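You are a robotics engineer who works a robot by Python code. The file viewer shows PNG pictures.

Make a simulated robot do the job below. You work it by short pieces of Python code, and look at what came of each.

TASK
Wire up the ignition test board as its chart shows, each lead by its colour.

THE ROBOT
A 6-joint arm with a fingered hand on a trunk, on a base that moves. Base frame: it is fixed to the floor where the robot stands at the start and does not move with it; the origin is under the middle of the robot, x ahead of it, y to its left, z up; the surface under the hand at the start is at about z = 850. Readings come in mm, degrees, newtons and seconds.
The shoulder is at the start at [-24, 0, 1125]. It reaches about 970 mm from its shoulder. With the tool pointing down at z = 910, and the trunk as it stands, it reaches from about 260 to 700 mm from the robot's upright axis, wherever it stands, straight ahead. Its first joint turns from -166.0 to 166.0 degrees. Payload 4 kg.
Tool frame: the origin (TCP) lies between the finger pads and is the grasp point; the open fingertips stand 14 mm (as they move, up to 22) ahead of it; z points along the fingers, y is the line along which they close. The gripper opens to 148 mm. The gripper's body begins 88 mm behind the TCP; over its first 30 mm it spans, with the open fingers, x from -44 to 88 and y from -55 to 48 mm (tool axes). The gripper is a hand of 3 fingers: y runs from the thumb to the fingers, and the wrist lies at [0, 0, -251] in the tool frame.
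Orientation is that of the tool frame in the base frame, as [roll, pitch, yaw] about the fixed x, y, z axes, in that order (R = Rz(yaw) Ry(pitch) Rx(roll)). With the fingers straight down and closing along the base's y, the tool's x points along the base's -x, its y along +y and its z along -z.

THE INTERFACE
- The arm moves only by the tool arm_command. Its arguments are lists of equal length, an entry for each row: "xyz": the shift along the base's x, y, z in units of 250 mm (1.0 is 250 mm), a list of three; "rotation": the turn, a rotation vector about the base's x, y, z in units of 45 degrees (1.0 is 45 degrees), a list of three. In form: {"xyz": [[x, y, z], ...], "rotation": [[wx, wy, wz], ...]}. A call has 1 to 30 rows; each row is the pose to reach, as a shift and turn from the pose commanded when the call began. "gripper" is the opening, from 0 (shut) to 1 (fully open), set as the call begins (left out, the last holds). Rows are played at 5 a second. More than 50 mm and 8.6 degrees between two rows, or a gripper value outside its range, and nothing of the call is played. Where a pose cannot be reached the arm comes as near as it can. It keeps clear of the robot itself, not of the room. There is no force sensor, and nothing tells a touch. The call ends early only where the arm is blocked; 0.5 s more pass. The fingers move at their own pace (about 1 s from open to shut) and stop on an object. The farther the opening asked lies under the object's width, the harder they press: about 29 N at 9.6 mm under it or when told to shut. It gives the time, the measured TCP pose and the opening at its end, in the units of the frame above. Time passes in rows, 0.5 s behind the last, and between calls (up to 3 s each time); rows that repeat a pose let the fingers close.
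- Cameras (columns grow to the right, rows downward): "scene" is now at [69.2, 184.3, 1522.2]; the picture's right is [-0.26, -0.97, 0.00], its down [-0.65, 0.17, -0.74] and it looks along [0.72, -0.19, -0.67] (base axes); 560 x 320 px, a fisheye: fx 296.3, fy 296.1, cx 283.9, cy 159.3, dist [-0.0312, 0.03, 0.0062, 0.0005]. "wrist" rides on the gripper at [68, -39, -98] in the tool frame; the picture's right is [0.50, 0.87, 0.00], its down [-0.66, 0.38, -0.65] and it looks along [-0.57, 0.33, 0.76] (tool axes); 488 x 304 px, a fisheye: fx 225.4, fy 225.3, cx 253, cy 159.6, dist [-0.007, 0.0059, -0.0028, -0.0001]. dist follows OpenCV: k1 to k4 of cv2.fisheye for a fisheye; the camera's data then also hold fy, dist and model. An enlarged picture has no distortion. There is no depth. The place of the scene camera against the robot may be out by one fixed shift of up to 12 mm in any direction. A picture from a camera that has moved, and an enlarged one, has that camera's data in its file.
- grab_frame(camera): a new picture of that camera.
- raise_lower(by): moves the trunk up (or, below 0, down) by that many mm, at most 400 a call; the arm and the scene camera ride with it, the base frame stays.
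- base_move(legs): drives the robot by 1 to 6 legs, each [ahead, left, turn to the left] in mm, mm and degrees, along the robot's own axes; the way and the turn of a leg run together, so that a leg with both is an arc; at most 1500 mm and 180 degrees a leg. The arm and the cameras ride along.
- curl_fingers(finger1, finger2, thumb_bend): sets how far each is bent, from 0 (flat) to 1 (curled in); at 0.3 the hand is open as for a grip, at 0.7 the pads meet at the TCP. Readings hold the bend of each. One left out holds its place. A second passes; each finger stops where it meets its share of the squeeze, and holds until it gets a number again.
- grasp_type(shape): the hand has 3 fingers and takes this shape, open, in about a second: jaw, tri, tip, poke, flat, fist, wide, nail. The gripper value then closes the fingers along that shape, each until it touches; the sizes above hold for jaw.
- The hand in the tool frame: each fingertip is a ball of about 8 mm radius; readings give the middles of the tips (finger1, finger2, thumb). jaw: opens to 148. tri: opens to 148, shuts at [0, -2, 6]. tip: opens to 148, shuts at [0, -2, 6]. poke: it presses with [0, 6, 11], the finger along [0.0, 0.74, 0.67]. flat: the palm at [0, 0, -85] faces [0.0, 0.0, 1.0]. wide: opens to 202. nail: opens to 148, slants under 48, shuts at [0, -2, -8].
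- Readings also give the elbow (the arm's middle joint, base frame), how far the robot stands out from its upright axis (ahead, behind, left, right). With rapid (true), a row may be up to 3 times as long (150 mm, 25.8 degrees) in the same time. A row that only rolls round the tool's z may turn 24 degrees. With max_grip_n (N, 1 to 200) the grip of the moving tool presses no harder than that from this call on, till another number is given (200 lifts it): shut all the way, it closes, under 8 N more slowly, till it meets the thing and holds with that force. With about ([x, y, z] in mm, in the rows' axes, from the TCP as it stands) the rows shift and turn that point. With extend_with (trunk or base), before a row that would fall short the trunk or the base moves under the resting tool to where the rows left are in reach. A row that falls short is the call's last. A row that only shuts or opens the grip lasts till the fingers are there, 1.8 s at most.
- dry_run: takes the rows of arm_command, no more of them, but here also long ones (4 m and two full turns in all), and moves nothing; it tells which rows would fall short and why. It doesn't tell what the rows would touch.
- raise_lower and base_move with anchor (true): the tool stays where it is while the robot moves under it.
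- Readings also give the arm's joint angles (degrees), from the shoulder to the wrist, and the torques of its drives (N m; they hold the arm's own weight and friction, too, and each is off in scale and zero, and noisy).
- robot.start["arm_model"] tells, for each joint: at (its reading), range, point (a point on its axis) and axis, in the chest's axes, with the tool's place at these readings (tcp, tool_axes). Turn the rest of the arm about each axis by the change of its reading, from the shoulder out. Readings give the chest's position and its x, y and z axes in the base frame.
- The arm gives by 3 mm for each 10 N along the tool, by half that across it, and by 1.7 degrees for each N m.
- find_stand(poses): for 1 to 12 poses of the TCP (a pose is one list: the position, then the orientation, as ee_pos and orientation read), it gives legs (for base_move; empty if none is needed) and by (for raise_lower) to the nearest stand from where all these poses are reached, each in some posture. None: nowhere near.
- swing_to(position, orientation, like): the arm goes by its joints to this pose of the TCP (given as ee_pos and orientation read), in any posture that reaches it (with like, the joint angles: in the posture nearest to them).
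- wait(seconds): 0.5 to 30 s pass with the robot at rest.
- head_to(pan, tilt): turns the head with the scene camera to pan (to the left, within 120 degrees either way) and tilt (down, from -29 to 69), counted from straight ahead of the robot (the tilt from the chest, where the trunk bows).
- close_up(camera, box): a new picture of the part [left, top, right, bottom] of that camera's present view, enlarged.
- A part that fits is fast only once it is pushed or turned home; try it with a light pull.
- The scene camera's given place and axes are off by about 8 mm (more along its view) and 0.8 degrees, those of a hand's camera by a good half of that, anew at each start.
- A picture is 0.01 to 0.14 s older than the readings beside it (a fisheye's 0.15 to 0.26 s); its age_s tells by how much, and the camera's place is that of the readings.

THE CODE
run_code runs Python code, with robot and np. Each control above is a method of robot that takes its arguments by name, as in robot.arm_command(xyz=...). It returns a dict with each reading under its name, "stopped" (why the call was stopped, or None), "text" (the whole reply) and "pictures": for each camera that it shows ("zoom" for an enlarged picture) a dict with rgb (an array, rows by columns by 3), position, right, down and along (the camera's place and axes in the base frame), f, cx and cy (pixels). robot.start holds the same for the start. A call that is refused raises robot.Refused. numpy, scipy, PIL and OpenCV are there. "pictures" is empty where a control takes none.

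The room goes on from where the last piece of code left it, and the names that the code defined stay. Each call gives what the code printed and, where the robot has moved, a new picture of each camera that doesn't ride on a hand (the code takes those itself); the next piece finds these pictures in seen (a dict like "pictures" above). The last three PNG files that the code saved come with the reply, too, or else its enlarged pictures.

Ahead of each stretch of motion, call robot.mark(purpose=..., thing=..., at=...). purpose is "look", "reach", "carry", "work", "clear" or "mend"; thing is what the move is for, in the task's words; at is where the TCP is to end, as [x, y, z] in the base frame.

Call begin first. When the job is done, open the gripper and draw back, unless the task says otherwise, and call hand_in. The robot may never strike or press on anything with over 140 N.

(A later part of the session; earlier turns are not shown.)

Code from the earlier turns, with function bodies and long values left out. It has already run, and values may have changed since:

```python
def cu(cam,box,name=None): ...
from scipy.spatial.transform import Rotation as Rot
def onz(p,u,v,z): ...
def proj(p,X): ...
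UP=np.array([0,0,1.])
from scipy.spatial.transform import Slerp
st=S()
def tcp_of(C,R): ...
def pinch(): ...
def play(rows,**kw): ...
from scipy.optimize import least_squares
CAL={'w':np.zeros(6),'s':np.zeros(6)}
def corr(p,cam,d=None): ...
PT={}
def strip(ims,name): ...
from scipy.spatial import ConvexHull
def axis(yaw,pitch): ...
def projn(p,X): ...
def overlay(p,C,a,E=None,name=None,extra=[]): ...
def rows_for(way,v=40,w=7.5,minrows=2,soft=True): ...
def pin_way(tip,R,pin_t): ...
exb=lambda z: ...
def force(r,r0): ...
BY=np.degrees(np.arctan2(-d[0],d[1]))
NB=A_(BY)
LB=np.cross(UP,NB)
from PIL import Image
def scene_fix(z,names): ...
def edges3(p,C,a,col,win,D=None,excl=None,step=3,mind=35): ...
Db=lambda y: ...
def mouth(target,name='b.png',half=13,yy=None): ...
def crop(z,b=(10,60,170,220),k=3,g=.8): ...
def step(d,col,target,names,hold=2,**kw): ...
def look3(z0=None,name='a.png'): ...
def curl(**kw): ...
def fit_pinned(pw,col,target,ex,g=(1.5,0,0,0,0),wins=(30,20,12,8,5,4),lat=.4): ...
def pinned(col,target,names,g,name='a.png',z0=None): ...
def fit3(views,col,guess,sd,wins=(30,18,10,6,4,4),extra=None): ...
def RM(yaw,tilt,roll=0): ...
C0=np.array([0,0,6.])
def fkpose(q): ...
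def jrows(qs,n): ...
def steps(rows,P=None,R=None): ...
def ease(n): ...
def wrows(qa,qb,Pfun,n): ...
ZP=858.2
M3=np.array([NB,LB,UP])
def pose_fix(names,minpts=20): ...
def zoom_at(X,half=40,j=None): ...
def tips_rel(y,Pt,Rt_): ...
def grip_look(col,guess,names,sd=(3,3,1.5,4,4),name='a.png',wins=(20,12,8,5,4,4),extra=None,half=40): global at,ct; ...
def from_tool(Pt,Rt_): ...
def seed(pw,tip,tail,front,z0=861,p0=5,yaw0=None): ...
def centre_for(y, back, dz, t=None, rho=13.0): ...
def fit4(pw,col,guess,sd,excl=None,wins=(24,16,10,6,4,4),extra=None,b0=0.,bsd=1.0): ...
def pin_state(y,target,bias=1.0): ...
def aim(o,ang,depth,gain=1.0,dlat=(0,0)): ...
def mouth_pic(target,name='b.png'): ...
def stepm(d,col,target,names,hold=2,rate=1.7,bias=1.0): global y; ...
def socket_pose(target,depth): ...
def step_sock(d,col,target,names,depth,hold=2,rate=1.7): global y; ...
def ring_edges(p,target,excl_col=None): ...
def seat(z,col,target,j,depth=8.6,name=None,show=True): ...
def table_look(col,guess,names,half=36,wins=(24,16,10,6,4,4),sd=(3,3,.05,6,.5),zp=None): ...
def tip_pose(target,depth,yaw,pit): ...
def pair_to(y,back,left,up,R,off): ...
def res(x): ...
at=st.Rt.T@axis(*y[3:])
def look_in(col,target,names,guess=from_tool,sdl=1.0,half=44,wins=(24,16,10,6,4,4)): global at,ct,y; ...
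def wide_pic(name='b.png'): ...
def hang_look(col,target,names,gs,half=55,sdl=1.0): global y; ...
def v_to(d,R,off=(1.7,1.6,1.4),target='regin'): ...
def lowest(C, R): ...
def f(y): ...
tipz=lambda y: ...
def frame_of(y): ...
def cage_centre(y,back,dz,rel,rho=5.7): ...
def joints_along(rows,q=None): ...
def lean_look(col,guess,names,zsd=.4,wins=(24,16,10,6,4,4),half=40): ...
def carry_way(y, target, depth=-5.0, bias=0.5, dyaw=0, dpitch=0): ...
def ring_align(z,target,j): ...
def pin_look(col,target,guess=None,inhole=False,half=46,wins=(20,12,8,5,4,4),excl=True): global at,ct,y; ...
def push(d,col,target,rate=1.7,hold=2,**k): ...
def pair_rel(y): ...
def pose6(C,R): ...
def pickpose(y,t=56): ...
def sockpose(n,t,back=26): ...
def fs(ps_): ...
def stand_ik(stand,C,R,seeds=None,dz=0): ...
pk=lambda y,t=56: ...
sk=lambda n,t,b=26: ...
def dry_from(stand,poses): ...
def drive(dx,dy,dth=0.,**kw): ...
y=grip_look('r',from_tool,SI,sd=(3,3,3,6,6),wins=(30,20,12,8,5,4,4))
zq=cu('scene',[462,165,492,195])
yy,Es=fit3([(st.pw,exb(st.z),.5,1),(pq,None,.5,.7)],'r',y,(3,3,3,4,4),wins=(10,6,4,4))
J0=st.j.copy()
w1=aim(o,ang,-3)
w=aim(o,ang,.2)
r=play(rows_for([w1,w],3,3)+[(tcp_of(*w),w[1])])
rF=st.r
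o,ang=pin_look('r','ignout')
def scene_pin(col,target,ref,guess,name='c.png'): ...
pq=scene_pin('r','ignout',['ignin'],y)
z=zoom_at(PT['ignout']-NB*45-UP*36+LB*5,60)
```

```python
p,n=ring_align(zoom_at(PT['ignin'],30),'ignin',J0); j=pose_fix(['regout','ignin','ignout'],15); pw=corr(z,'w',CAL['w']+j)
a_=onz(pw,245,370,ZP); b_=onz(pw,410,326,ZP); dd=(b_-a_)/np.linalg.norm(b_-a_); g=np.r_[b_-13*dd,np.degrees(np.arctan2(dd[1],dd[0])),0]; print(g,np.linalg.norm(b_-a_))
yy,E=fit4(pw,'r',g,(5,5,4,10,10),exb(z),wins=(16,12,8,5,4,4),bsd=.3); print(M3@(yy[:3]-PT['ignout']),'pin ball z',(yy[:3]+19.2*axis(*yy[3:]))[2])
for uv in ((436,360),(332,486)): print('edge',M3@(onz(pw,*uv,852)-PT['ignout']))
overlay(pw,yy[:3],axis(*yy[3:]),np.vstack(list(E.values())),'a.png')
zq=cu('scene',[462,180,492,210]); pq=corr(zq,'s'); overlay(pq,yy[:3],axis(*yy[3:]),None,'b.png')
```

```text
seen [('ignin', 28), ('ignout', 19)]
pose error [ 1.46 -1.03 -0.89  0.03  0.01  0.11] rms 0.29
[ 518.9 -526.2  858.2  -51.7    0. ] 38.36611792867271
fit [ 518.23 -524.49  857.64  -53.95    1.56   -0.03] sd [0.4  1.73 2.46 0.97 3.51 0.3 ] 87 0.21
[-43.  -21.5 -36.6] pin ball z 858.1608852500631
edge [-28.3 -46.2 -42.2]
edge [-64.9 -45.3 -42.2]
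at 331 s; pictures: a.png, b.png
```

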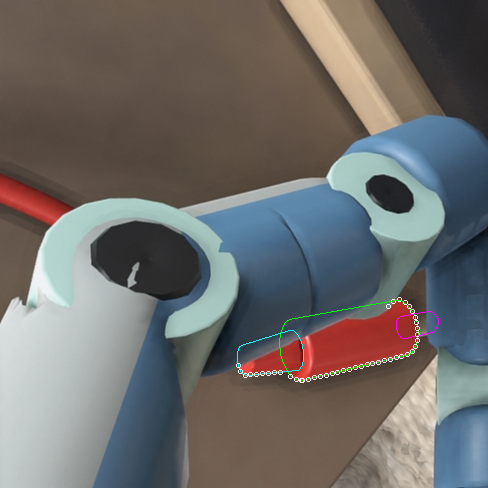

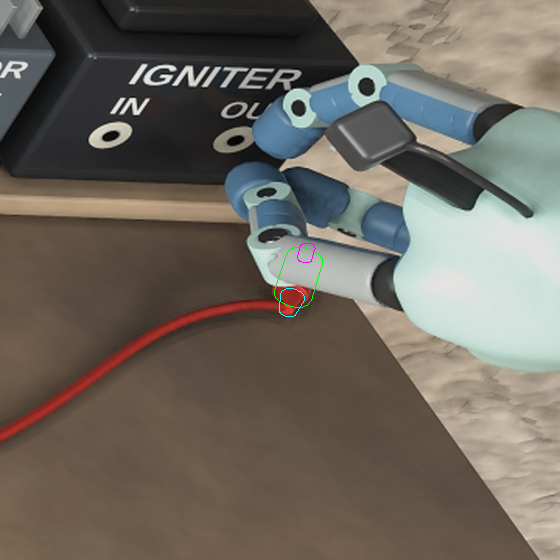

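```python
J0=j.copy(); yB=np.r_[yy[:2],ZP,yy[3],0]; TP=57; Rb=RM(yB[3],TP); a,l,u_=frame_of(yB); OFF=M3.T@np.array([1.6,2.0,1.3])
c=yB[:3]-a*.3-OFF; c[2]=880
way=[(pinch()-NB*13-LB*6+UP*0,Slerp([0,1],Rot.from_matrix([st.R,Rb]))(.45).as_matrix()),(c+UP*7,Rb),(c,Rb)]
rows=rows_for(way,10,5); print(np.array(joints_along(rows))[:,4:7].T)
robot.mark(purpose='mend',thing='red lead plug (pick it up again)',at=list(map(float,tcp_of(c-UP*17,Rb))))
r=play(rows+[rows[-1]],gripper=24/148,max_grip_n=12)
yB,d=table_look('r',yB,['ignin','ignout']); wide_pic()
```

```text
[[-89. -83. -76. -68. -59. -50. -40. -28. -15.  -8.  -7.  -7.  -7.]
 [-45. -41. -38. -35. -32. -29. -27. -25. -23. -23. -23. -23. -23.]
 [121. 118. 114. 109. 105.  99.  93.  86.  78.  72.  72.  72.  72.]]
t 333.6 rows 14 pinch cmd [ 515.9 -525.7  880. ] meas-cmd [-0.2  0.6  0.8] rot err [ 0.3 -0.1  0.1] tips [[17.0, 9.9, 5.6], [-17.1, 10.5, 6.7], [-0.7, -20.0, 5.7]] [0.64, 0.64, 0.64]
seen [('ignin', 23), ('ignout', 8)]
pose error [ 1.56 -1.67  0.04  0.09  0.03 -0.07] rms 0.5
true-cmd [1.9 0.  1.6] meas-cmd [-0.3  0.4  0.8]
fit [ 518.47 -524.24  858.22  -52.13    3.27   -2.29] sd [0.05 0.08 0.06 0.76 1.34 0.43] 204 0.95
f1,f2,thumb,centre from plug (ahead,left,up) [[13.8, -2.2, 39.3], [-3.2, -19.2, 15.1], [-3.7, 15.4, 14.9], [2.4, -1.7, 23.2]]
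at 334 s; pictures: scene, a.png, b.png
```

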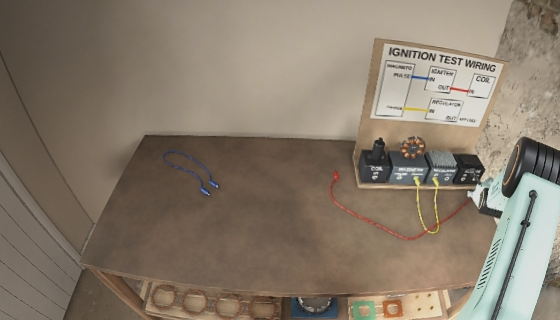

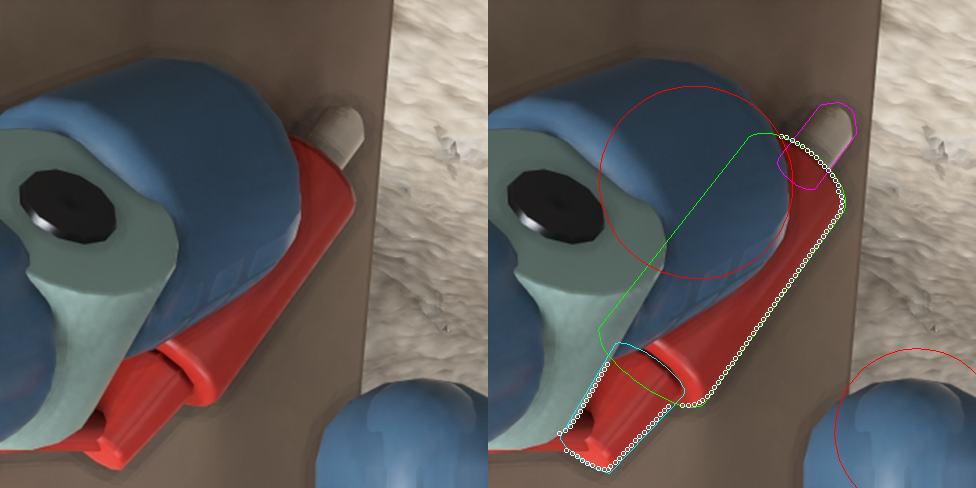

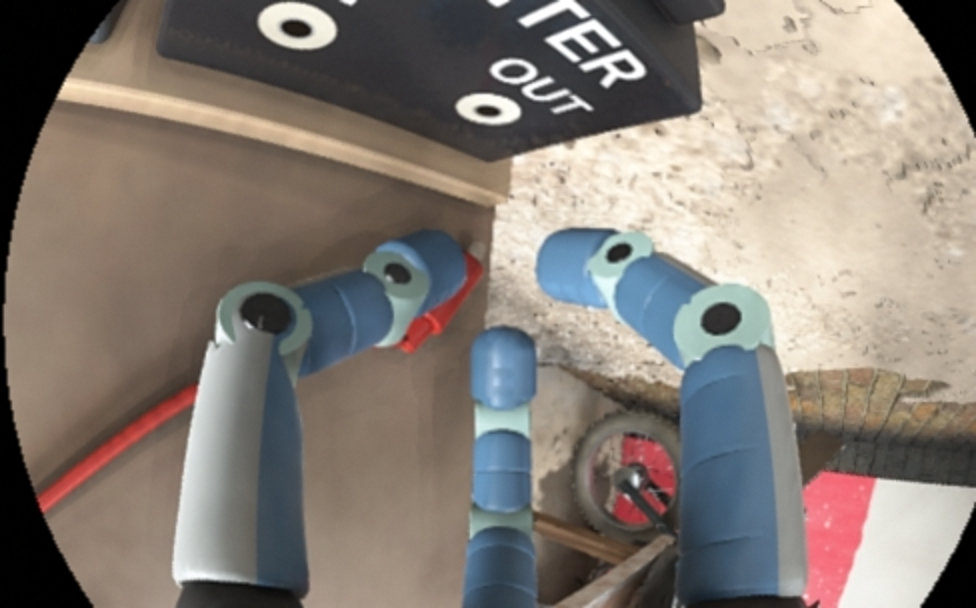

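```python
yf,E=fit4(st.pw,'r',yB,(3,3,3,4,3),exb(st.z),wins=(6,4,4),bsd=.3); d2=tips_rel(yf,st.Pt,st.Rt)
a,l,u_=frame_of(np.r_[yB[:3],-53.3,0]); Rb=RM(-53.3,TP)
c=pinch()+a*(-.5-(d[3,0]+d2[3,0])/2+.8)+l*(-(d[3,1]+d2[3,1])/2); c[2]=869.5; print(c-pinch())
r=play(rows_for([(c,Rb)],5,4)+[(tcp_of(c,Rb),Rb)]); rF=st.r
y1,d=table_look('r',np.r_[yB[:3],-53.3,0],['ignin','ignout'])
yf,E=fit4(st.pw,'r',y1,(3,3,3,4,3),exb(st.z),wins=(6,4,4),bsd=.3); d2=tips_rel(yf,st.Pt,st.Rt)
```

```text
fit [ 518.76 -522.51  860.52  -53.64    0.85   -3.8 ] sd [0.17 0.93 1.24 1.28 2.23 0.81] 207 0.48
f1,f2,thumb,centre from plug (ahead,left,up) [[13.4, -3.1, 37.5], [-2.1, -20.6, 12.6], [-3.5, 14.1, 12.5], [2.7, -3.0, 21.0]]
[  0.5   3.2 -10.5]
t 335.1 rows 7 pinch cmd [ 516.5 -522.5  869.5] meas-cmd [ 0.   1.1 -0.2] rot err [ 0.3  0.  -0. ] tips [[17.0, 9.9, 5.6], [-17.1, 10.5, 6.7], [-0.7, -20.0, 5.7]] [0.64, 0.64, 0.64]
seen [('ignout', 38)]
pose error [ 1.93 -0.75 -0.42  0.    0.04 -0.03] rms 0.23
true-cmd [ 1.9 -0.3  1.3] meas-cmd [-0.3  1.  -0.2]
fit [ 518.4  -524.08  858.21  -53.95    0.2     0.67] sd [0.03 0.06 0.05 0.29 0.43 0.23] 253 0.47
f1,f2,thumb,centre from plug (ahead,left,up) [[9.8, 0.3, 29.2], [-5.1, -17.4, 4.1], [-7.0, 17.2, 4.0], [-0.7, 0.3, 12.6]]
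fit [ 518.58 -523.1   859.34  -54.82   -1.18   -0.04] sd [0.09 0.47 0.54 0.58 0.91 0.29] 254 0.46
f1,f2,thumb,centre from plug (ahead,left,up) [[9.8, -0.2, 28.3], [-4.2, -18.1, 2.9], [-6.6, 16.4, 2.7], [-0.2, -0.4, 11.4]]
at 335 s; pictures: scene, a.png
```

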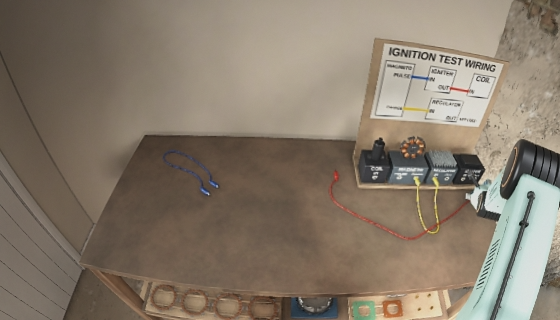

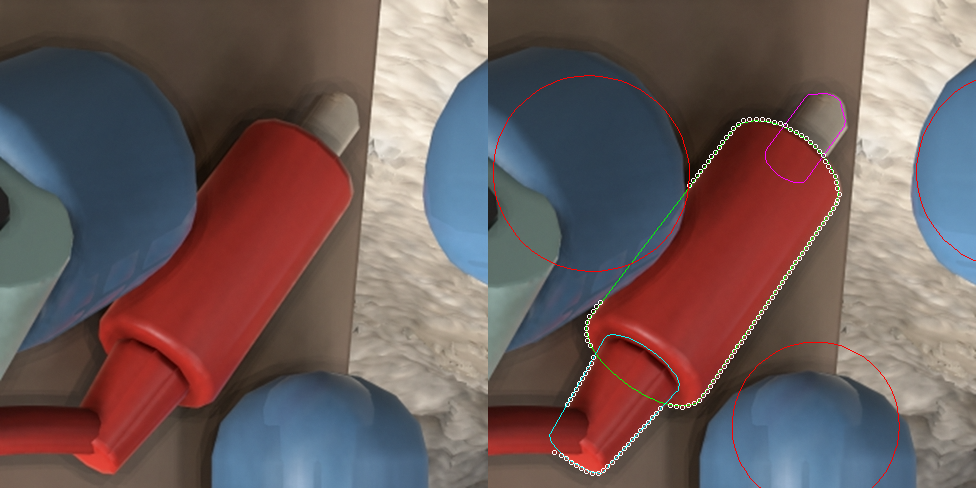

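```python
curl(finger1=.672,finger2=.665,thumb_bend=.665)
c=pinch().copy(); c[2]=861.6
r=play(rows_for([(c,Rb)],3.5,4,minrows=3)); print(force(r,rF))
curl(finger2=.686,thumb_bend=.686)
y=grip_look('r',y1,['ignout'],sd=(3,3,.6,6,2),wins=(24,16,12,8,5,4,4))
```

```text
336.0 [[12.0, 7.3, 5.9], [-13.5, 7.9, 5.8], [-0.1, -14.4, 5.9]] [0.67, 0.66, 0.66] force [-0.1  0.6  0.4]
t 337.5 rows 6 pinch cmd [ 516.5 -522.5  861.6] meas-cmd [0.6 0.5 3.1] rot err [ 0.2 -0.5  0. ] tips [[12.0, 7.3, 5.9], [-11.9, 6.8, 6.6], [-0.1, -14.4, 5.9]] [0.67, 0.66, 0.66]
[-1.1  1.7 -4.5]
338.8 [[12.0, 7.3, 5.9], [-11.3, 6.3, 5.8], [-0.3, -14.0, 4.8]] [0.67, 0.67, 0.66] force [ 0.4  1.3 -5.2]
seen [('ignout', 29)]
pose error [ 0.74 -0.79  0.21  0.02  0.02 -0.05] rms 0.44
true-cmd [ 2.1 -0.7  3.7]
fit [ 519.44 -525.93  858.44  -51.23   -0.02] [124] [np.float64(0.67)]
f1,f2,thumb,centre from plug (ahead,left,up) [[5.1, -0.2, 18.7], [-6.6, -10.5, 1.4], [-7.0, 12.6, 1.5], [-2.4, 0.4, 6.9]]
ct [-4.  -1.9 11.8] rel tilt 57.1
at 339 s; pictures: scene, a.png
```

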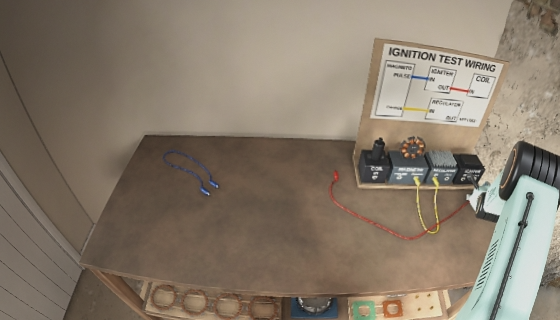

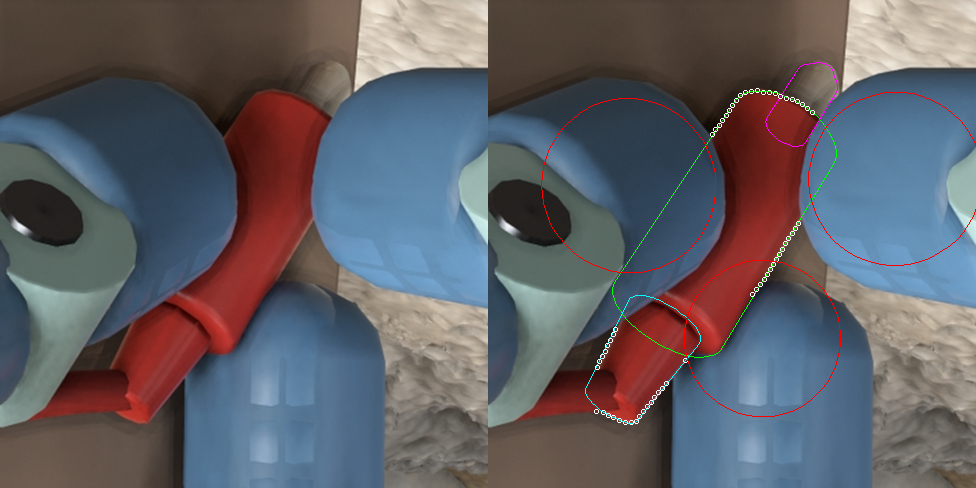

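```python
def carry_way(y,target,depth=-5.,bias=.5,roll=0,off=(1.7,1.3,1.7),dyaw=0,dpitch=0):
    a=axis(*y[3:5]); tip=y[:3]+21.6*a; d=tip-st.pw['position']; tip=tip+bias*d/np.linalg.norm(d)
    dR=Rot.from_rotvec(NB*roll,degrees=True).as_matrix()@np.c_[frame_of(np.r_[0,0,0,BY+dyaw,dpitch])]@np.c_[frame_of(y)].T
    R=dR@st.R; pin_t=st.Rt.T@(tip-st.Pt)
    return pin_way(PT[target]+NB*depth-M3.T@np.array(off,float),R,pin_t)
w=carry_way(y,'ignout',-4.5,roll=16,off=(1.7,2.0,1.3)); sl=Slerp([0,1],Rot.from_matrix([st.R,w[1]])); c0=pinch()
way=[(c0+UP*7,st.R),(c0+(w[0]-c0)*[.45,.45,.72],sl(.5).as_matrix()),w]
rows=rows_for(way,8,6.5); print(len(rows),np.array(joints_along(rows))[:,4:7].T,lowest(*w))
robot.mark(purpose='carry',thing='red lead plug to IGNITER OUT',at=list(map(float,tcp_of(*w))))
r=play(rows+[rows[-1]]); rF=st.r
o,ang=pin_look('r','ignout',wins=(30,20,12,8,5,4,4))
```

```text
10 [[ -8. -17. -38. -56. -70. -81. -87. -90. -91. -91.]
 [-25. -25. -26. -30. -35. -41. -46. -49. -50. -50.]
 [ 72.  80.  97. 111. 122. 131. 136. 138. 139. 139.]] [55.2, 79.2, 19.4, 134.1]
t 341.1 rows 11 pinch cmd [ 535.5 -510.7  900.1] meas-cmd [ 0.1  0.  -0.8] rot err [ 0.1  0.1 -0.2] tips [[12.0, 7.3, 5.9], [-11.7, 5.0, 5.9], [0.2, -15.5, 5.6]] [0.67, 0.68, 0.66]
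fit [ 539.74 -505.42  892.84  -17.65    3.59   -0.07] sd [0.44 0.53 1.07 0.95 3.   0.4 ] 97 0.26
ring pts 67 true-cmd [0.5 2.6 1.4]
f1,f2,thumb,centre from plug (ahead,left,up) [[6.9, -7.5, 19.5], [-6.4, -11.7, 0.2], [-5.5, 11.1, 6.9], [-1.3, -3.8, 8.8]]
pin tip (in,left,up) [-6.51  2.85 -0.02] axis (left,up) [-0.53  3.59]
at 341 s; pictures: scene, a.png
```

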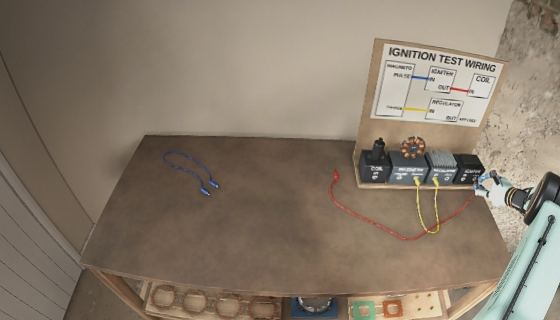

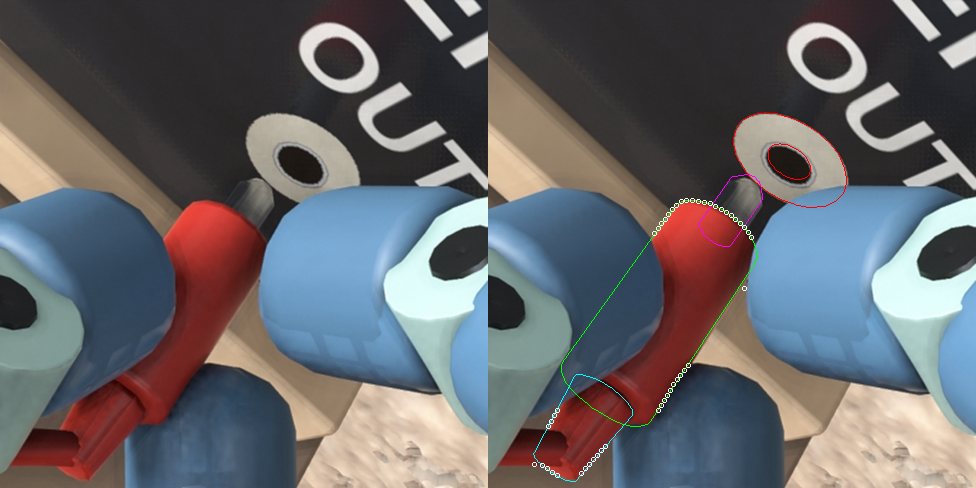

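```python
def scene_view(target,ref,half=15):
    sc=robot.grab_frame(camera='scene')['pictures']['scene']; u,v=proj(corr(sc,'s'),PT[target]-NB*10); zq=cu('scene',[int(u-half),int(v-half),int(u+half),int(v+half)])
    return zq,(scene_fix(zq,ref) if ref else corr(zq,'s'))
zq,pq=scene_view('ignout',['ignin','ignout'])
def two_view(col,target,y,pq,name='c.png',wq=.6):
    yy,Es=fit3([(st.pw,exb(st.z) if col!='b' else None,.5,1),(pq,None,wq,.6)],col,y,(3,3,3,4,4),wins=(10,6,4,4)); o,ang=pin_state(yy,target,0); tips_rel(yy,st.Pt,st.Rt)
    u,v=proj(pq,PT[target]-NB*12); box=(int(u-70),int(v-70),int(u+70),int(v+70)); im=overlay(pq,yy[:3],axis(*yy[3:]),np.vstack(list(Es[1].values())))
    strip([Image.fromarray(pq['rgb']).crop(box).resize((488,488),Image.BICUBIC),im.crop(box).resize((488,488),Image.BICUBIC)],name); return yy,o,ang
yy,o2,ang2=two_view('r','ignout',y,pq)
```

```text
scene px/mm 1.93 socket residuals [[-1.9  0.1]
 [-2.3  0.4]]
fit [ 539.99 -505.68  892.3   -17.23    4.73] [96, 19] [np.float64(0.18), np.float64(0.6)]
pin tip (in,left,up) [-6.23  2.83 -0.14] axis (left,up) [-0.11  4.73]
f1,f2,thumb,centre from plug (ahead,left,up) [[7.0, -7.4, 19.9], [-6.8, -11.4, 1.0], [-5.6, 11.3, 7.6], [-1.4, -3.6, 9.4]]
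at 341 s; pictures: c.png
```

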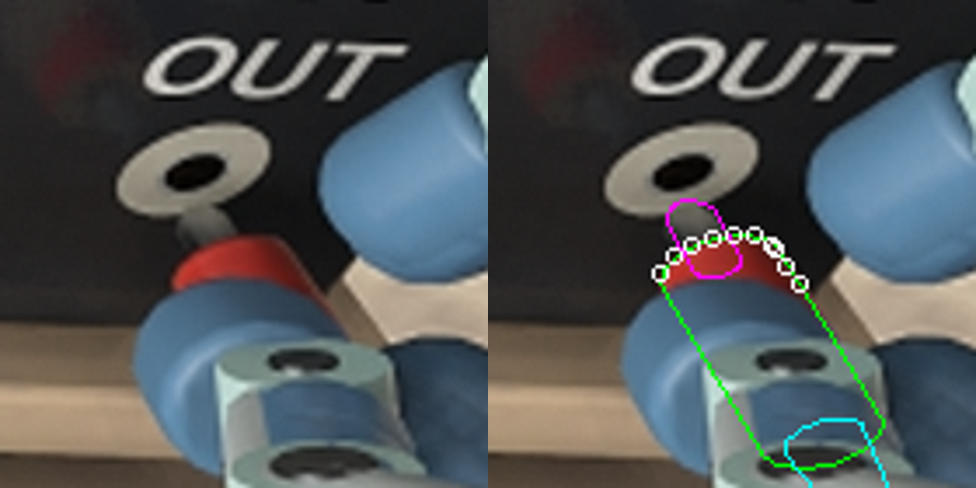

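```python
o=np.array([-6.3,2.8,-.1]); ang=np.array([0,3.])
ws=[aim(o,ang,-4.3,.6,dlat=(1.0,0)),aim(o,ang,-2.2),aim(o,ang,-.2),aim(o,ang,1.9),aim(o,ang,4.0),aim(o,ang,4.0)]
robot.mark(purpose='work',thing='red lead plug into IGNITER OUT',at=list(map(float,tcp_of(*ws[-1])+NB*5)))
r=play([(tcp_of(*w),w[1]) for w in ws]); print('force',force(r,rF))
o,ang=pin_look('r','ignout',wins=(30,20,12,8,5,4,4))
```

```text
t 342.4 rows 6 pinch cmd [ 545.  -516.6  901.4] meas-cmd [-2.1  0.7  0.7] rot err [-0.2  0.  -0.1] tips [[12.0, 7.3, 5.9], [-12.2, 4.0, 6.1], [0.2, -15.5, 5.6]] [0.67, 0.68, 0.66]
force [ 3.1 -0.4  0.6]
fit [ 547.15 -511.76  895.51  -17.13    6.05    0.29] sd [0.25 0.32 0.73 1.04 3.41 0.56] 129 0.36
ring pts 7 true-cmd [-0.3  1.1  3.7]
f1,f2,thumb,centre from plug (ahead,left,up) [[9.2, -7.9, 19.6], [-6.3, -11.2, 1.1], [-4.3, 10.7, 8.2], [0.0, -4.1, 9.7]]
pin tip (in,left,up) [ 2.36 -0.83  3.57] axis (left,up) [-0.01  6.05]
at 342 s; pictures: scene, a.png
```

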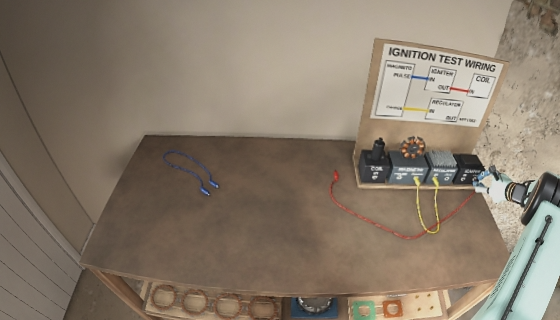

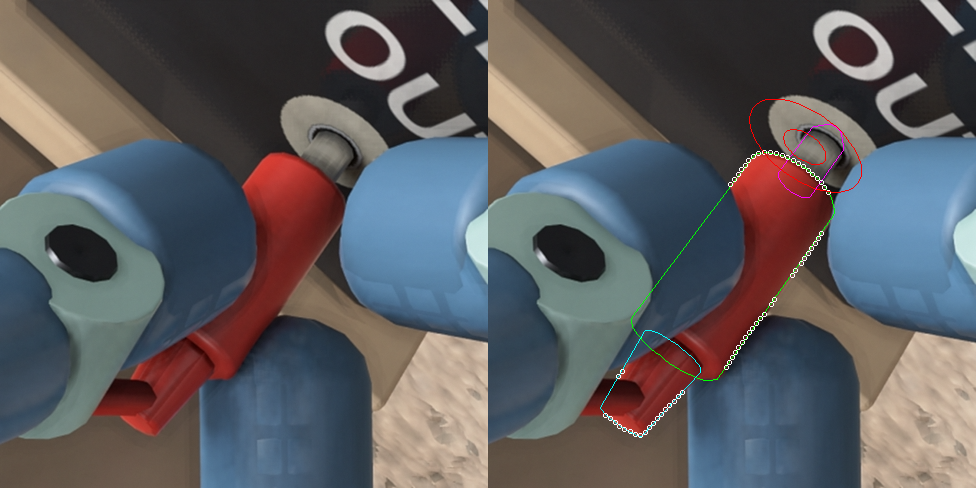

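```python
def ring_align(z,target,j):
    p0=corr(z,'w',CAL['w']+j); th=np.radians(np.arange(0,360,3)); X=PT[target]+.38*NB; best=None; k=p0['f']/np.linalg.norm(X-p0['position'])
    for dx,dy in [(0,0)]+[(s*np.cos(t),s*np.sin(t)) for s in (1.5*k,3*k) for t in np.radians(np.arange(0,360,60))]:
        p=dict(p0); p['cx']+=dx; p['cy']+=dy; sc=0
        for it in range(4):
            E=ring_edges(p,target)
            if len(E)<8: sc=0; break
            q=projn(p,[X+8.09*(np.cos(t)*LB+np.sin(t)*UP) for t in th]); eq=ConvexHull(q).equations
            s=least_squares(lambda d:np.r_[((E-d)@eq[:,:2].T+eq[:,2]).max(1),d*.02],[0,0],loss='soft_l1',f_scale=.4); d=s.x; sc=int((np.abs(s.fun[:-2])<1).sum())
            p=dict(p); p['cx']+=d[0]; p['cy']+=d[1]
        if best is None or sc>best[1]: best=(p,sc)
        if best[1]>=45: break
    return best
o,ang=pin_look('r','ignout',wins=(20,12,8,5,4,4)); o,ang=pin_look('r','ignout',inhole=True,wins=(12,8,5,4,4))
```

```text
fit [ 546.08 -510.06  894.09  -16.84    6.97    0.29] sd [0.21 0.27 0.61 0.88 2.83 0.55] 126 0.32
ring pts 41 true-cmd [-1.9  2.5  2.4]
f1,f2,thumb,centre from plug (ahead,left,up) [[9.5, -7.9, 19.6], [-6.4, -11.1, 1.3], [-4.1, 10.8, 8.4], [0.1, -4.1, 9.8]]
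pin tip (in,left,up) [0.79 0.59 2.5 ] axis (left,up) [0.28 6.97]
fit [ 546.24 -510.21  893.63  -17.81    4.22    1.12] sd [0.32 0.41 0.93 0.93 3.04 0.61] 139 0.29
ring pts 40 true-cmd [-1.9  2.5  2.4]
f1,f2,thumb,centre from plug (ahead,left,up) [[8.5, -7.7, 20.4], [-6.4, -11.1, 1.4], [-4.9, 10.8, 8.7], [-0.5, -4.0, 10.3]]
pin tip (in,left,up) [1.09 0.12 1.01] axis (left,up) [-0.69  4.22]
at 342 s; pictures: a.png
```

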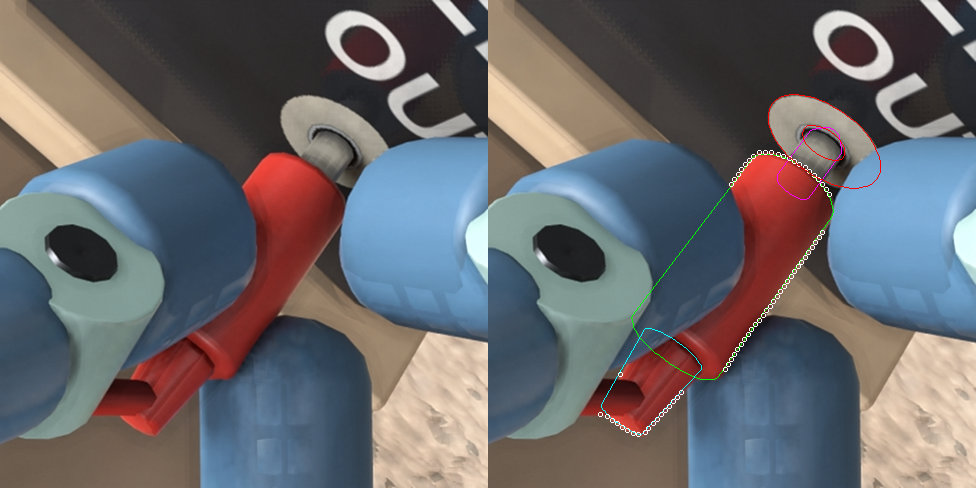

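```python
PAIR=np.array([-3.7,-2.1,6.])
def hand_frame(y,R):
    a=axis(*y[3:5]); u=R@np.array([.866,.5,0]); u=u-a*(u@a); u/=np.linalg.norm(u); return a,np.cross(u,a),u
def cup_to(y,back,left,up,R,off):
    a,l,u=hand_frame(y,R); return y[:3]-back*a+left*l+up*u-R@PAIR+R@C0-M3.T@np.array(off,float)
def cup_rel(y):
    d=(st.Pt+st.Rt@PAIR-y[:3])@np.c_[hand_frame(y,st.Rt)]; print('closed pair would be',d); return d
yg=tip_pose('ignout',2.3,-3,7); R=RM(BY-1,70,16); c=cup_to(yg,15.5,0,-2.3,R,(1.0,2.3,1.6)); c0=pinch(); print(M3@(c-c0),lowest(c,R))
sl=Slerp([0,1],Rot.from_matrix([st.R,R])); dd=M3@(c-c0)
rows=[(tcp_of(c0+M3.T@(dd*np.array(f)),sl(s).as_matrix()),sl(s).as_matrix()) for f,s in (((.3,.1,.05),.2),((.7,.5,.45),.6),((.97,.95,.92),.95),((1,1,1),1))]
r=play(rows,gripper=18/148,max_grip_n=200); rF=st.r
o,ang=pin_look('r','ignout',guess=yg,inhole=True,half=50,wins=(36,26,16,10,6,4,4)); d=cup_rel(y)
```

```text
[-13.9   5.1 -11.4] [20.5, 35.3, -1.0, 65.9]
t 343.6 rows 4 pinch cmd [ 533.1 -507.6  890. ] meas-cmd [ 1.2 -0.5 -0. ] rot err [ 0.  -0.1  0.1] tips [[15.0, 8.9, 6.2], [-14.7, 6.8, 5.8], [0.5, -17.4, 5.7]] [0.65, 0.65, 0.66]
fit [ 549.19 -509.31  881.99  -23.51   34.56    1.03] sd [0.32 0.28 0.4  0.42 1.34 0.41] 146 0.21
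ring pts 51 true-cmd [1.4 1.8 2.9]
f1,f2,thumb,centre from plug (ahead,left,up) [[8.8, -7.0, 26.3], [-14.2, -13.5, 8.6], [-11.1, 13.6, 17.2], [-5.5, -2.9, 17.1]]
pin tip (in,left,up) [-0.22  0.13  0.03] axis (left,up) [-6.39 34.56]
closed pair would be [-8.9  4.  14.4]
at 344 s; pictures: scene, a.png
```

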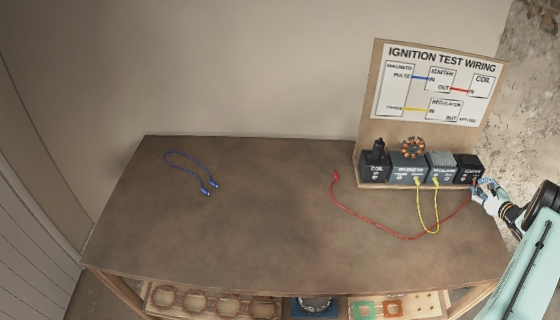

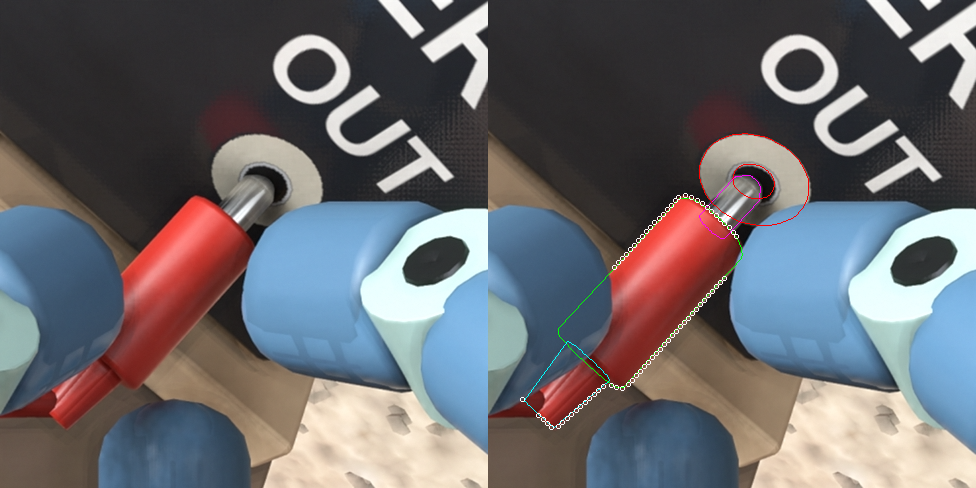

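```python
PAIR=np.array([-5.1,-2.9,6.]); yH=y.copy(); d=cup_rel(y)
R=RM(BY-5,70,12); offn=M3@(st.Pt-st.P); offn=(offn+np.array([1.5,2.,1.5]))/2
c=cup_to(yH,6.5,0,-3,R,offn); c0=pinch(); print(M3@(c-c0),M3@(c-PT['ignout']))
robot.mark(purpose='mend',thing='red lead plug (grip it under its axis)',at=list(map(float,tcp_of(c,R))))
way=[(c0+M3.T@(M3@(c-c0)*[.35,.6,.65]),R),(c,R)]
r=play(rows_for(way,5,4)+[(tcp_of(c,R),R)],gripper=26/148); print(force(r,rF)); rF=st.r
o,ang=pin_look('r','ignout',guess=yH,inhole=True,half=50,wins=(30,20,12,8,5,4,4)); d=cup_rel(y)
```

```text
closed pair would be [-10.2   3.9  13.5]
[ 12.7   1.3 -10.9] [-21.1   0.3 -15.1]
t 345.2 rows 8 pinch cmd [ 545.6 -510.1  879.1] meas-cmd [ 0.9 -0.  -0.7] rot err [ 0.  -0.   0.1] tips [[18.1, 10.0, 6.0], [-17.3, 9.9, 6.2], [0.2, -21.3, 6.5]] [0.63, 0.63, 0.63]
[-1.2  0.8  0.4]
fit [ 549.09 -509.02  882.4   -23.15   33.23    0.22] sd [0.22 0.29 0.32 0.57 1.16 0.38] 155 0.35
ring pts 48 true-cmd [1.4 1.5 1.8]
f1,f2,thumb,centre from plug (ahead,left,up) [[14.4, -4.2, 11.7], [-11.6, -15.6, -9.5], [-8.3, 19.5, -3.4], [-2.1, -0.7, -0.4]]
pin tip (in,left,up) [-0.1   0.46  0.02] axis (left,up) [-6.03 33.23]
closed pair would be [-6.7 -0.8 -3.7]
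at 345 s; pictures: scene, a.png
```

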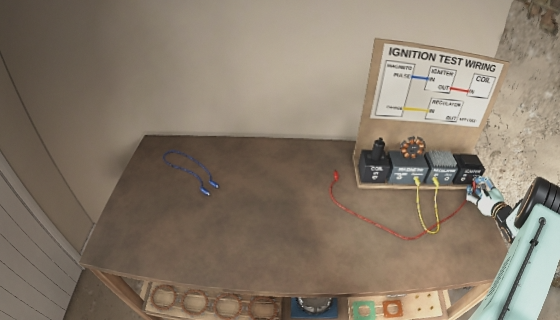

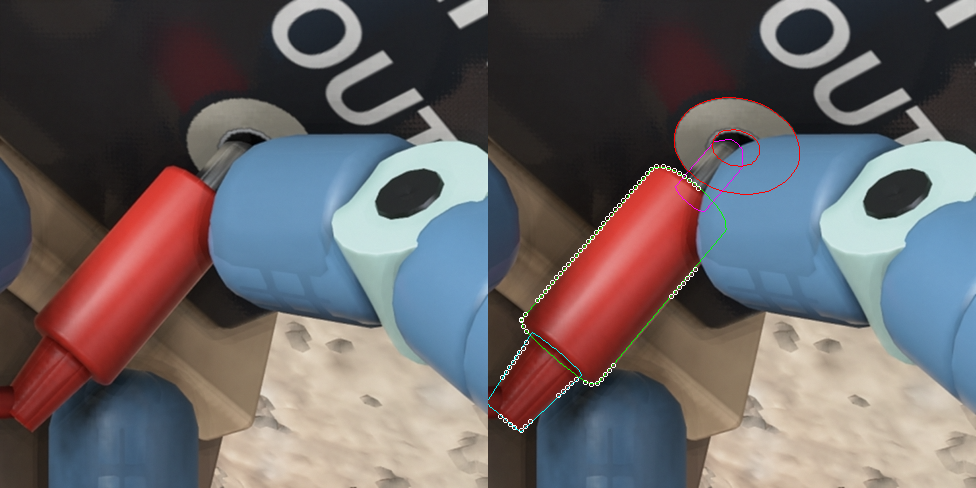

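```python
curl(finger2=.684,thumb_bend=.684)
o,ang=pin_look('r','ignout',guess=y,half=50,wins=(30,20,12,8,5,4,4)); d=cup_rel(y); print('rel tilt',np.degrees(np.arcsin(at[2])))
```

```text
346.4 [[18.0, 10.9, 6.3], [-9.5, 7.3, 6.6], [-0.7, -12.5, 5.6]] [0.63, 0.68, 0.68] force [ 0.9 -0.3  0.7]
fit [ 547.97 -509.32  883.74  -18.03   34.98    0.03] sd [0.27 0.34 0.37 1.35 2.37 0.31] 136 0.39
ring pts 49 true-cmd [1.2 1.6 1.9]
f1,f2,thumb,centre from plug (ahead,left,up) [[14.6, -4.9, 9.8], [-7.5, -9.7, -6.3], [-6.1, 11.9, -3.9], [-2.3, 0.1, -1.8]]
pin tip (in,left,up) [-1.36  1.46  1.91] axis (left,up) [-0.91 34.98]
closed pair would be [-6.9 -0.6 -5.2]
rel tilt 35.526148503516936
at 346 s; pictures: scene, a.png
```

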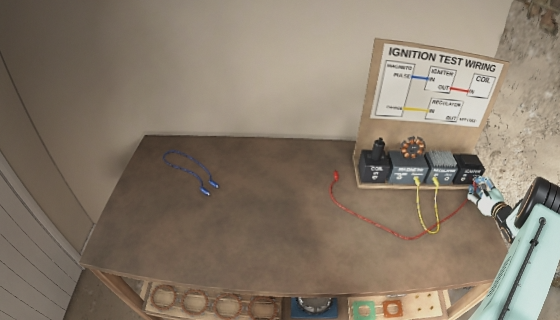

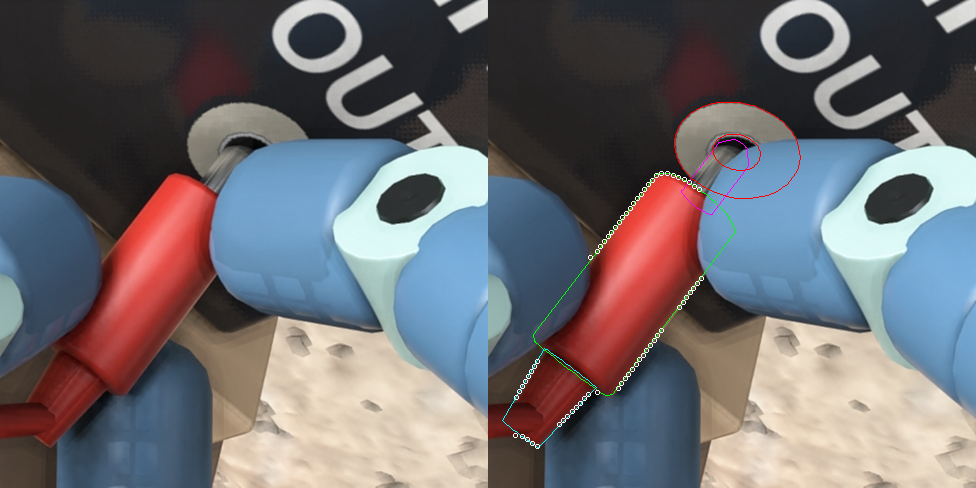

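```python
def arc_pair(th,yaw): a=axis(BY+yaw,th); u=np.cross(a,np.cross(UP,a)); u/=np.linalg.norm(u); return -26*a-4.5*u
robot.mark(purpose='work',thing='red lead plug into IGNITER OUT',at=list(map(float,st.P+UP*14)))
c0=pinch(); R0=st.R.copy(); R1=RM(BY-1,69,12); sl=Slerp([0,1],Rot.from_matrix([R0,R1])); Xp=st.P+R0@PAIR; rows=[]
for s in (.12,.35,.6,.82,.97,1,1):
    X=Xp+arc_pair(34-33*s,-4+3.5*s)-arc_pair(34,-4)+NB*(.7+1.0*s); R=sl(s).as_matrix(); rows.append((X-R@PAIR,R))
r=play(rows); print('force',force(r,rF))
o,ang=pin_look('r','ignout',guess=tip_pose('ignout',.8,0,2),half=50,wins=(36,26,16,10,6,4,4)); d=cup_rel(y); print('rel tilt',np.degrees(np.arcsin(at[2])))
```

```text
t 347.9 rows 7 pinch cmd [ 540.5 -509.5  892.4] meas-cmd [-0.1 -0.2 -1.4] rot err [ 0.   0.1 -0.1] tips [[18.0, 10.9, 6.3], [-9.7, 6.4, 5.3], [0.0, -13.1, 6.2]] [0.63, 0.69, 0.67]
force [ 1.  -0.1  2.6]
fit [ 543.89 -508.1   894.77  -20.21    1.45    0.42] sd [1.17 1.34 1.6  0.84 1.63 0.92] 129 0.23
ring pts 45 true-cmd [0.5 1.7 1.7]
f1,f2,thumb,centre from plug (ahead,left,up) [[6.2, -5.0, 18.2], [-4.6, -10.1, -7.2], [-5.0, 11.5, -4.2], [-2.3, -0.8, -0.6]]
pin tip (in,left,up) [-1.75  0.55  1.1 ] axis (left,up) [-3.09  1.45]
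closed pair would be [-4.5 -0.9 -5.8]
rel tilt 67.02130058445499
at 348 s; pictures: scene, a.png
```

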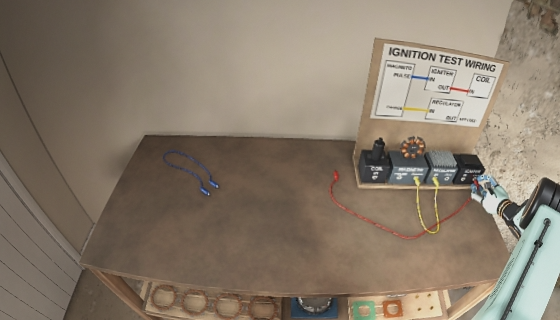

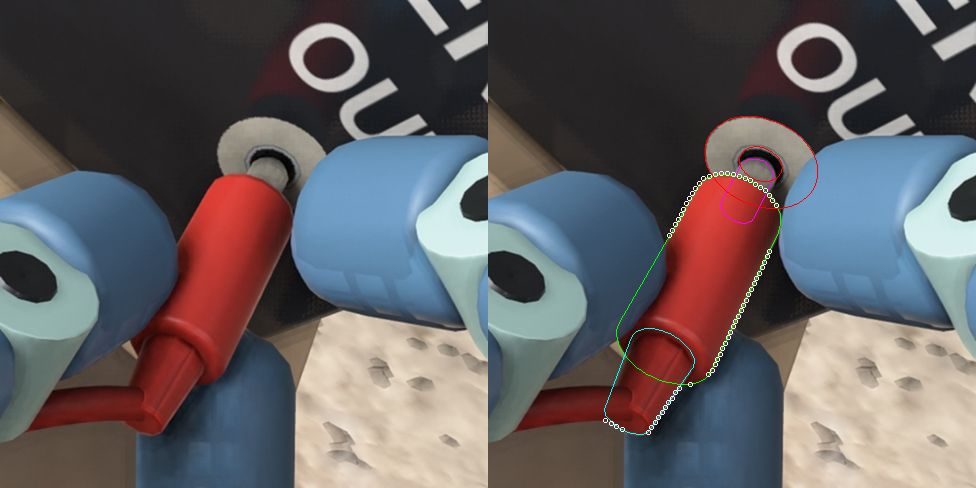

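```python
curl(finger1=.673); rF=st.r
o,ang=pin_look('r','ignout',guess=y,half=46,wins=(24,16,10,6,4,4)); d=cup_rel(y)
```

```text
349.2 [[13.3, 6.6, 5.8], [-11.1, 8.3, 5.2], [0.2, -14.5, 6.9]] [0.66, 0.67, 0.67] force [ 1.8 -1.2 -1.4]
fit [ 545.12 -509.99  895.04  -26.55   -2.92   -0.04] sd [1.36 1.52 1.84 1.16 1.9  0.41] 40 1.18
ring pts 44 true-cmd [1.8 1.8 2. ]
f1,f2,thumb,centre from plug (ahead,left,up) [[1.9, -0.8, 13.3], [-3.4, -11.3, -8.2], [-6.2, 13.9, -5.1], [-2.7, 0.4, -0.8]]
pin tip (in,left,up) [-0.31 -3.27 -0.28] axis (left,up) [-9.43 -2.92]
closed pair would be [-4.7  0.3 -6.4]
at 349 s; pictures: scene, a.png
```

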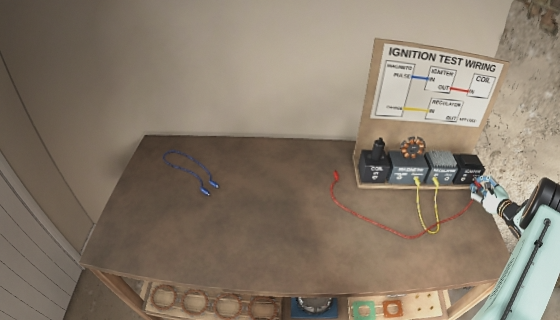

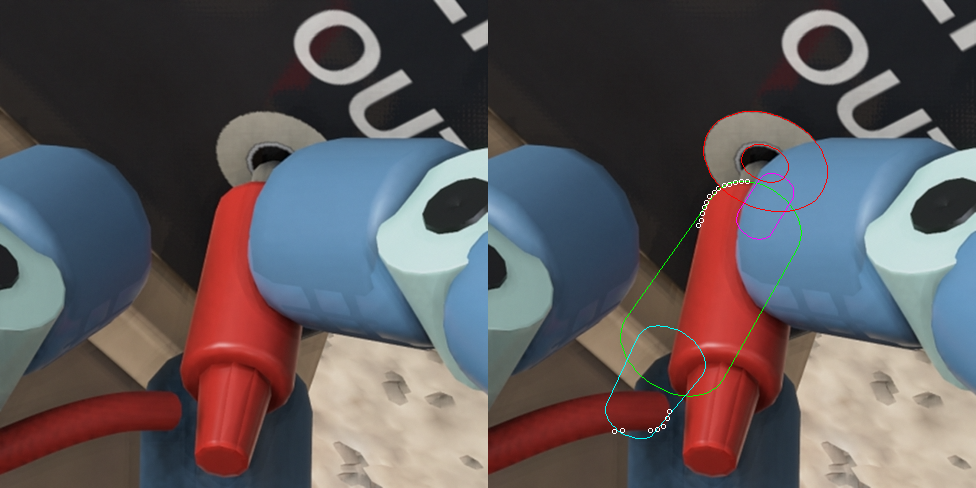

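```python
z=zoom_at(PT['ignout']-NB*19,46); Image.fromarray(z['rgb']).save('b.png')
st.r=robot.wait(seconds=.5); print(st.r['time'],st.r['fingertips'],st.r['bend'],force(st.r,rF))
o,ang=pin_look('r','ignout',guess=tip_pose('ignout',0,10,-10),half=50,wins=(40,30,20,12,8,5,4,4),excl=False)
```

```text
349.9 [[13.7, 5.9, 6.3], [-15.1, -3.6, 6.8], [0.0, -3.4, 2.6]] [0.66, 0.67, 0.71] [-1.7  0.6  1.7]
fit [ 539.5  -519.52  898.21  -29.15   -9.5     0.01] sd [1.45 1.76 2.07 3.86 4.86 0.4 ] 27 1.44
ring pts 54 true-cmd [1.5 1.8 1.9]
f1,f2,thumb,centre from plug (ahead,left,up) [[1.1, 11.2, 10.2], [-3.9, 9.0, -19.6], [-6.5, 13.4, -4.8], [-2.2, 11.3, -4.3]]
pin tip (in,left,up) [ -3.32 -14.94   0.43] axis (left,up) [-12.03  -9.5 ]
at 351 s; pictures: scene, b.png, a.png
```

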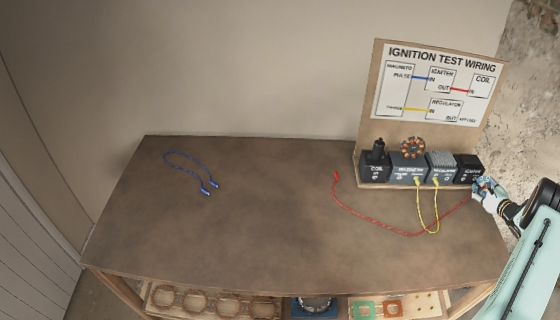

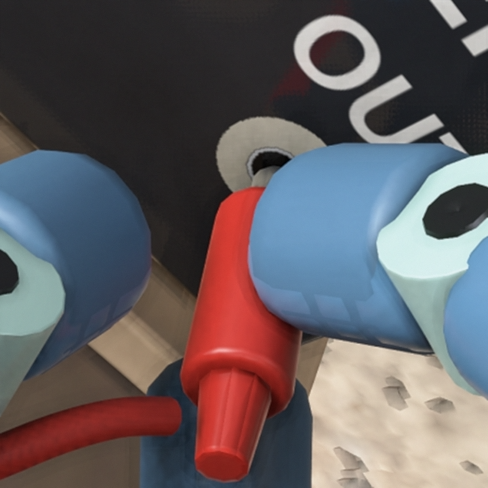

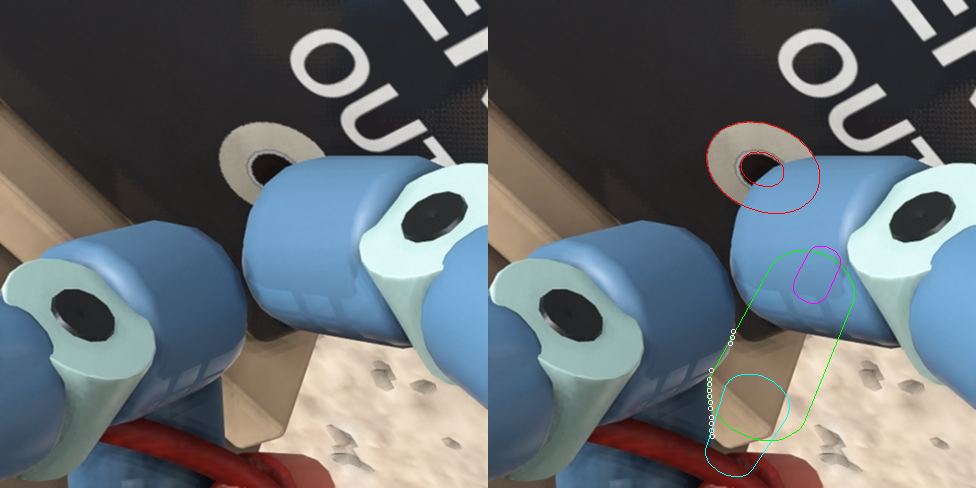

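```python
wide_pic('b.png'); zs=cu('scene',[455,160,525,230],'c.png'); z=zoom_at(PT['ignout']-NB*45-UP*20-LB*25,80); Image.fromarray(z['rgb']).save('a.png')
```

```text
at 351 s; pictures: b.png, c.png, a.png
```

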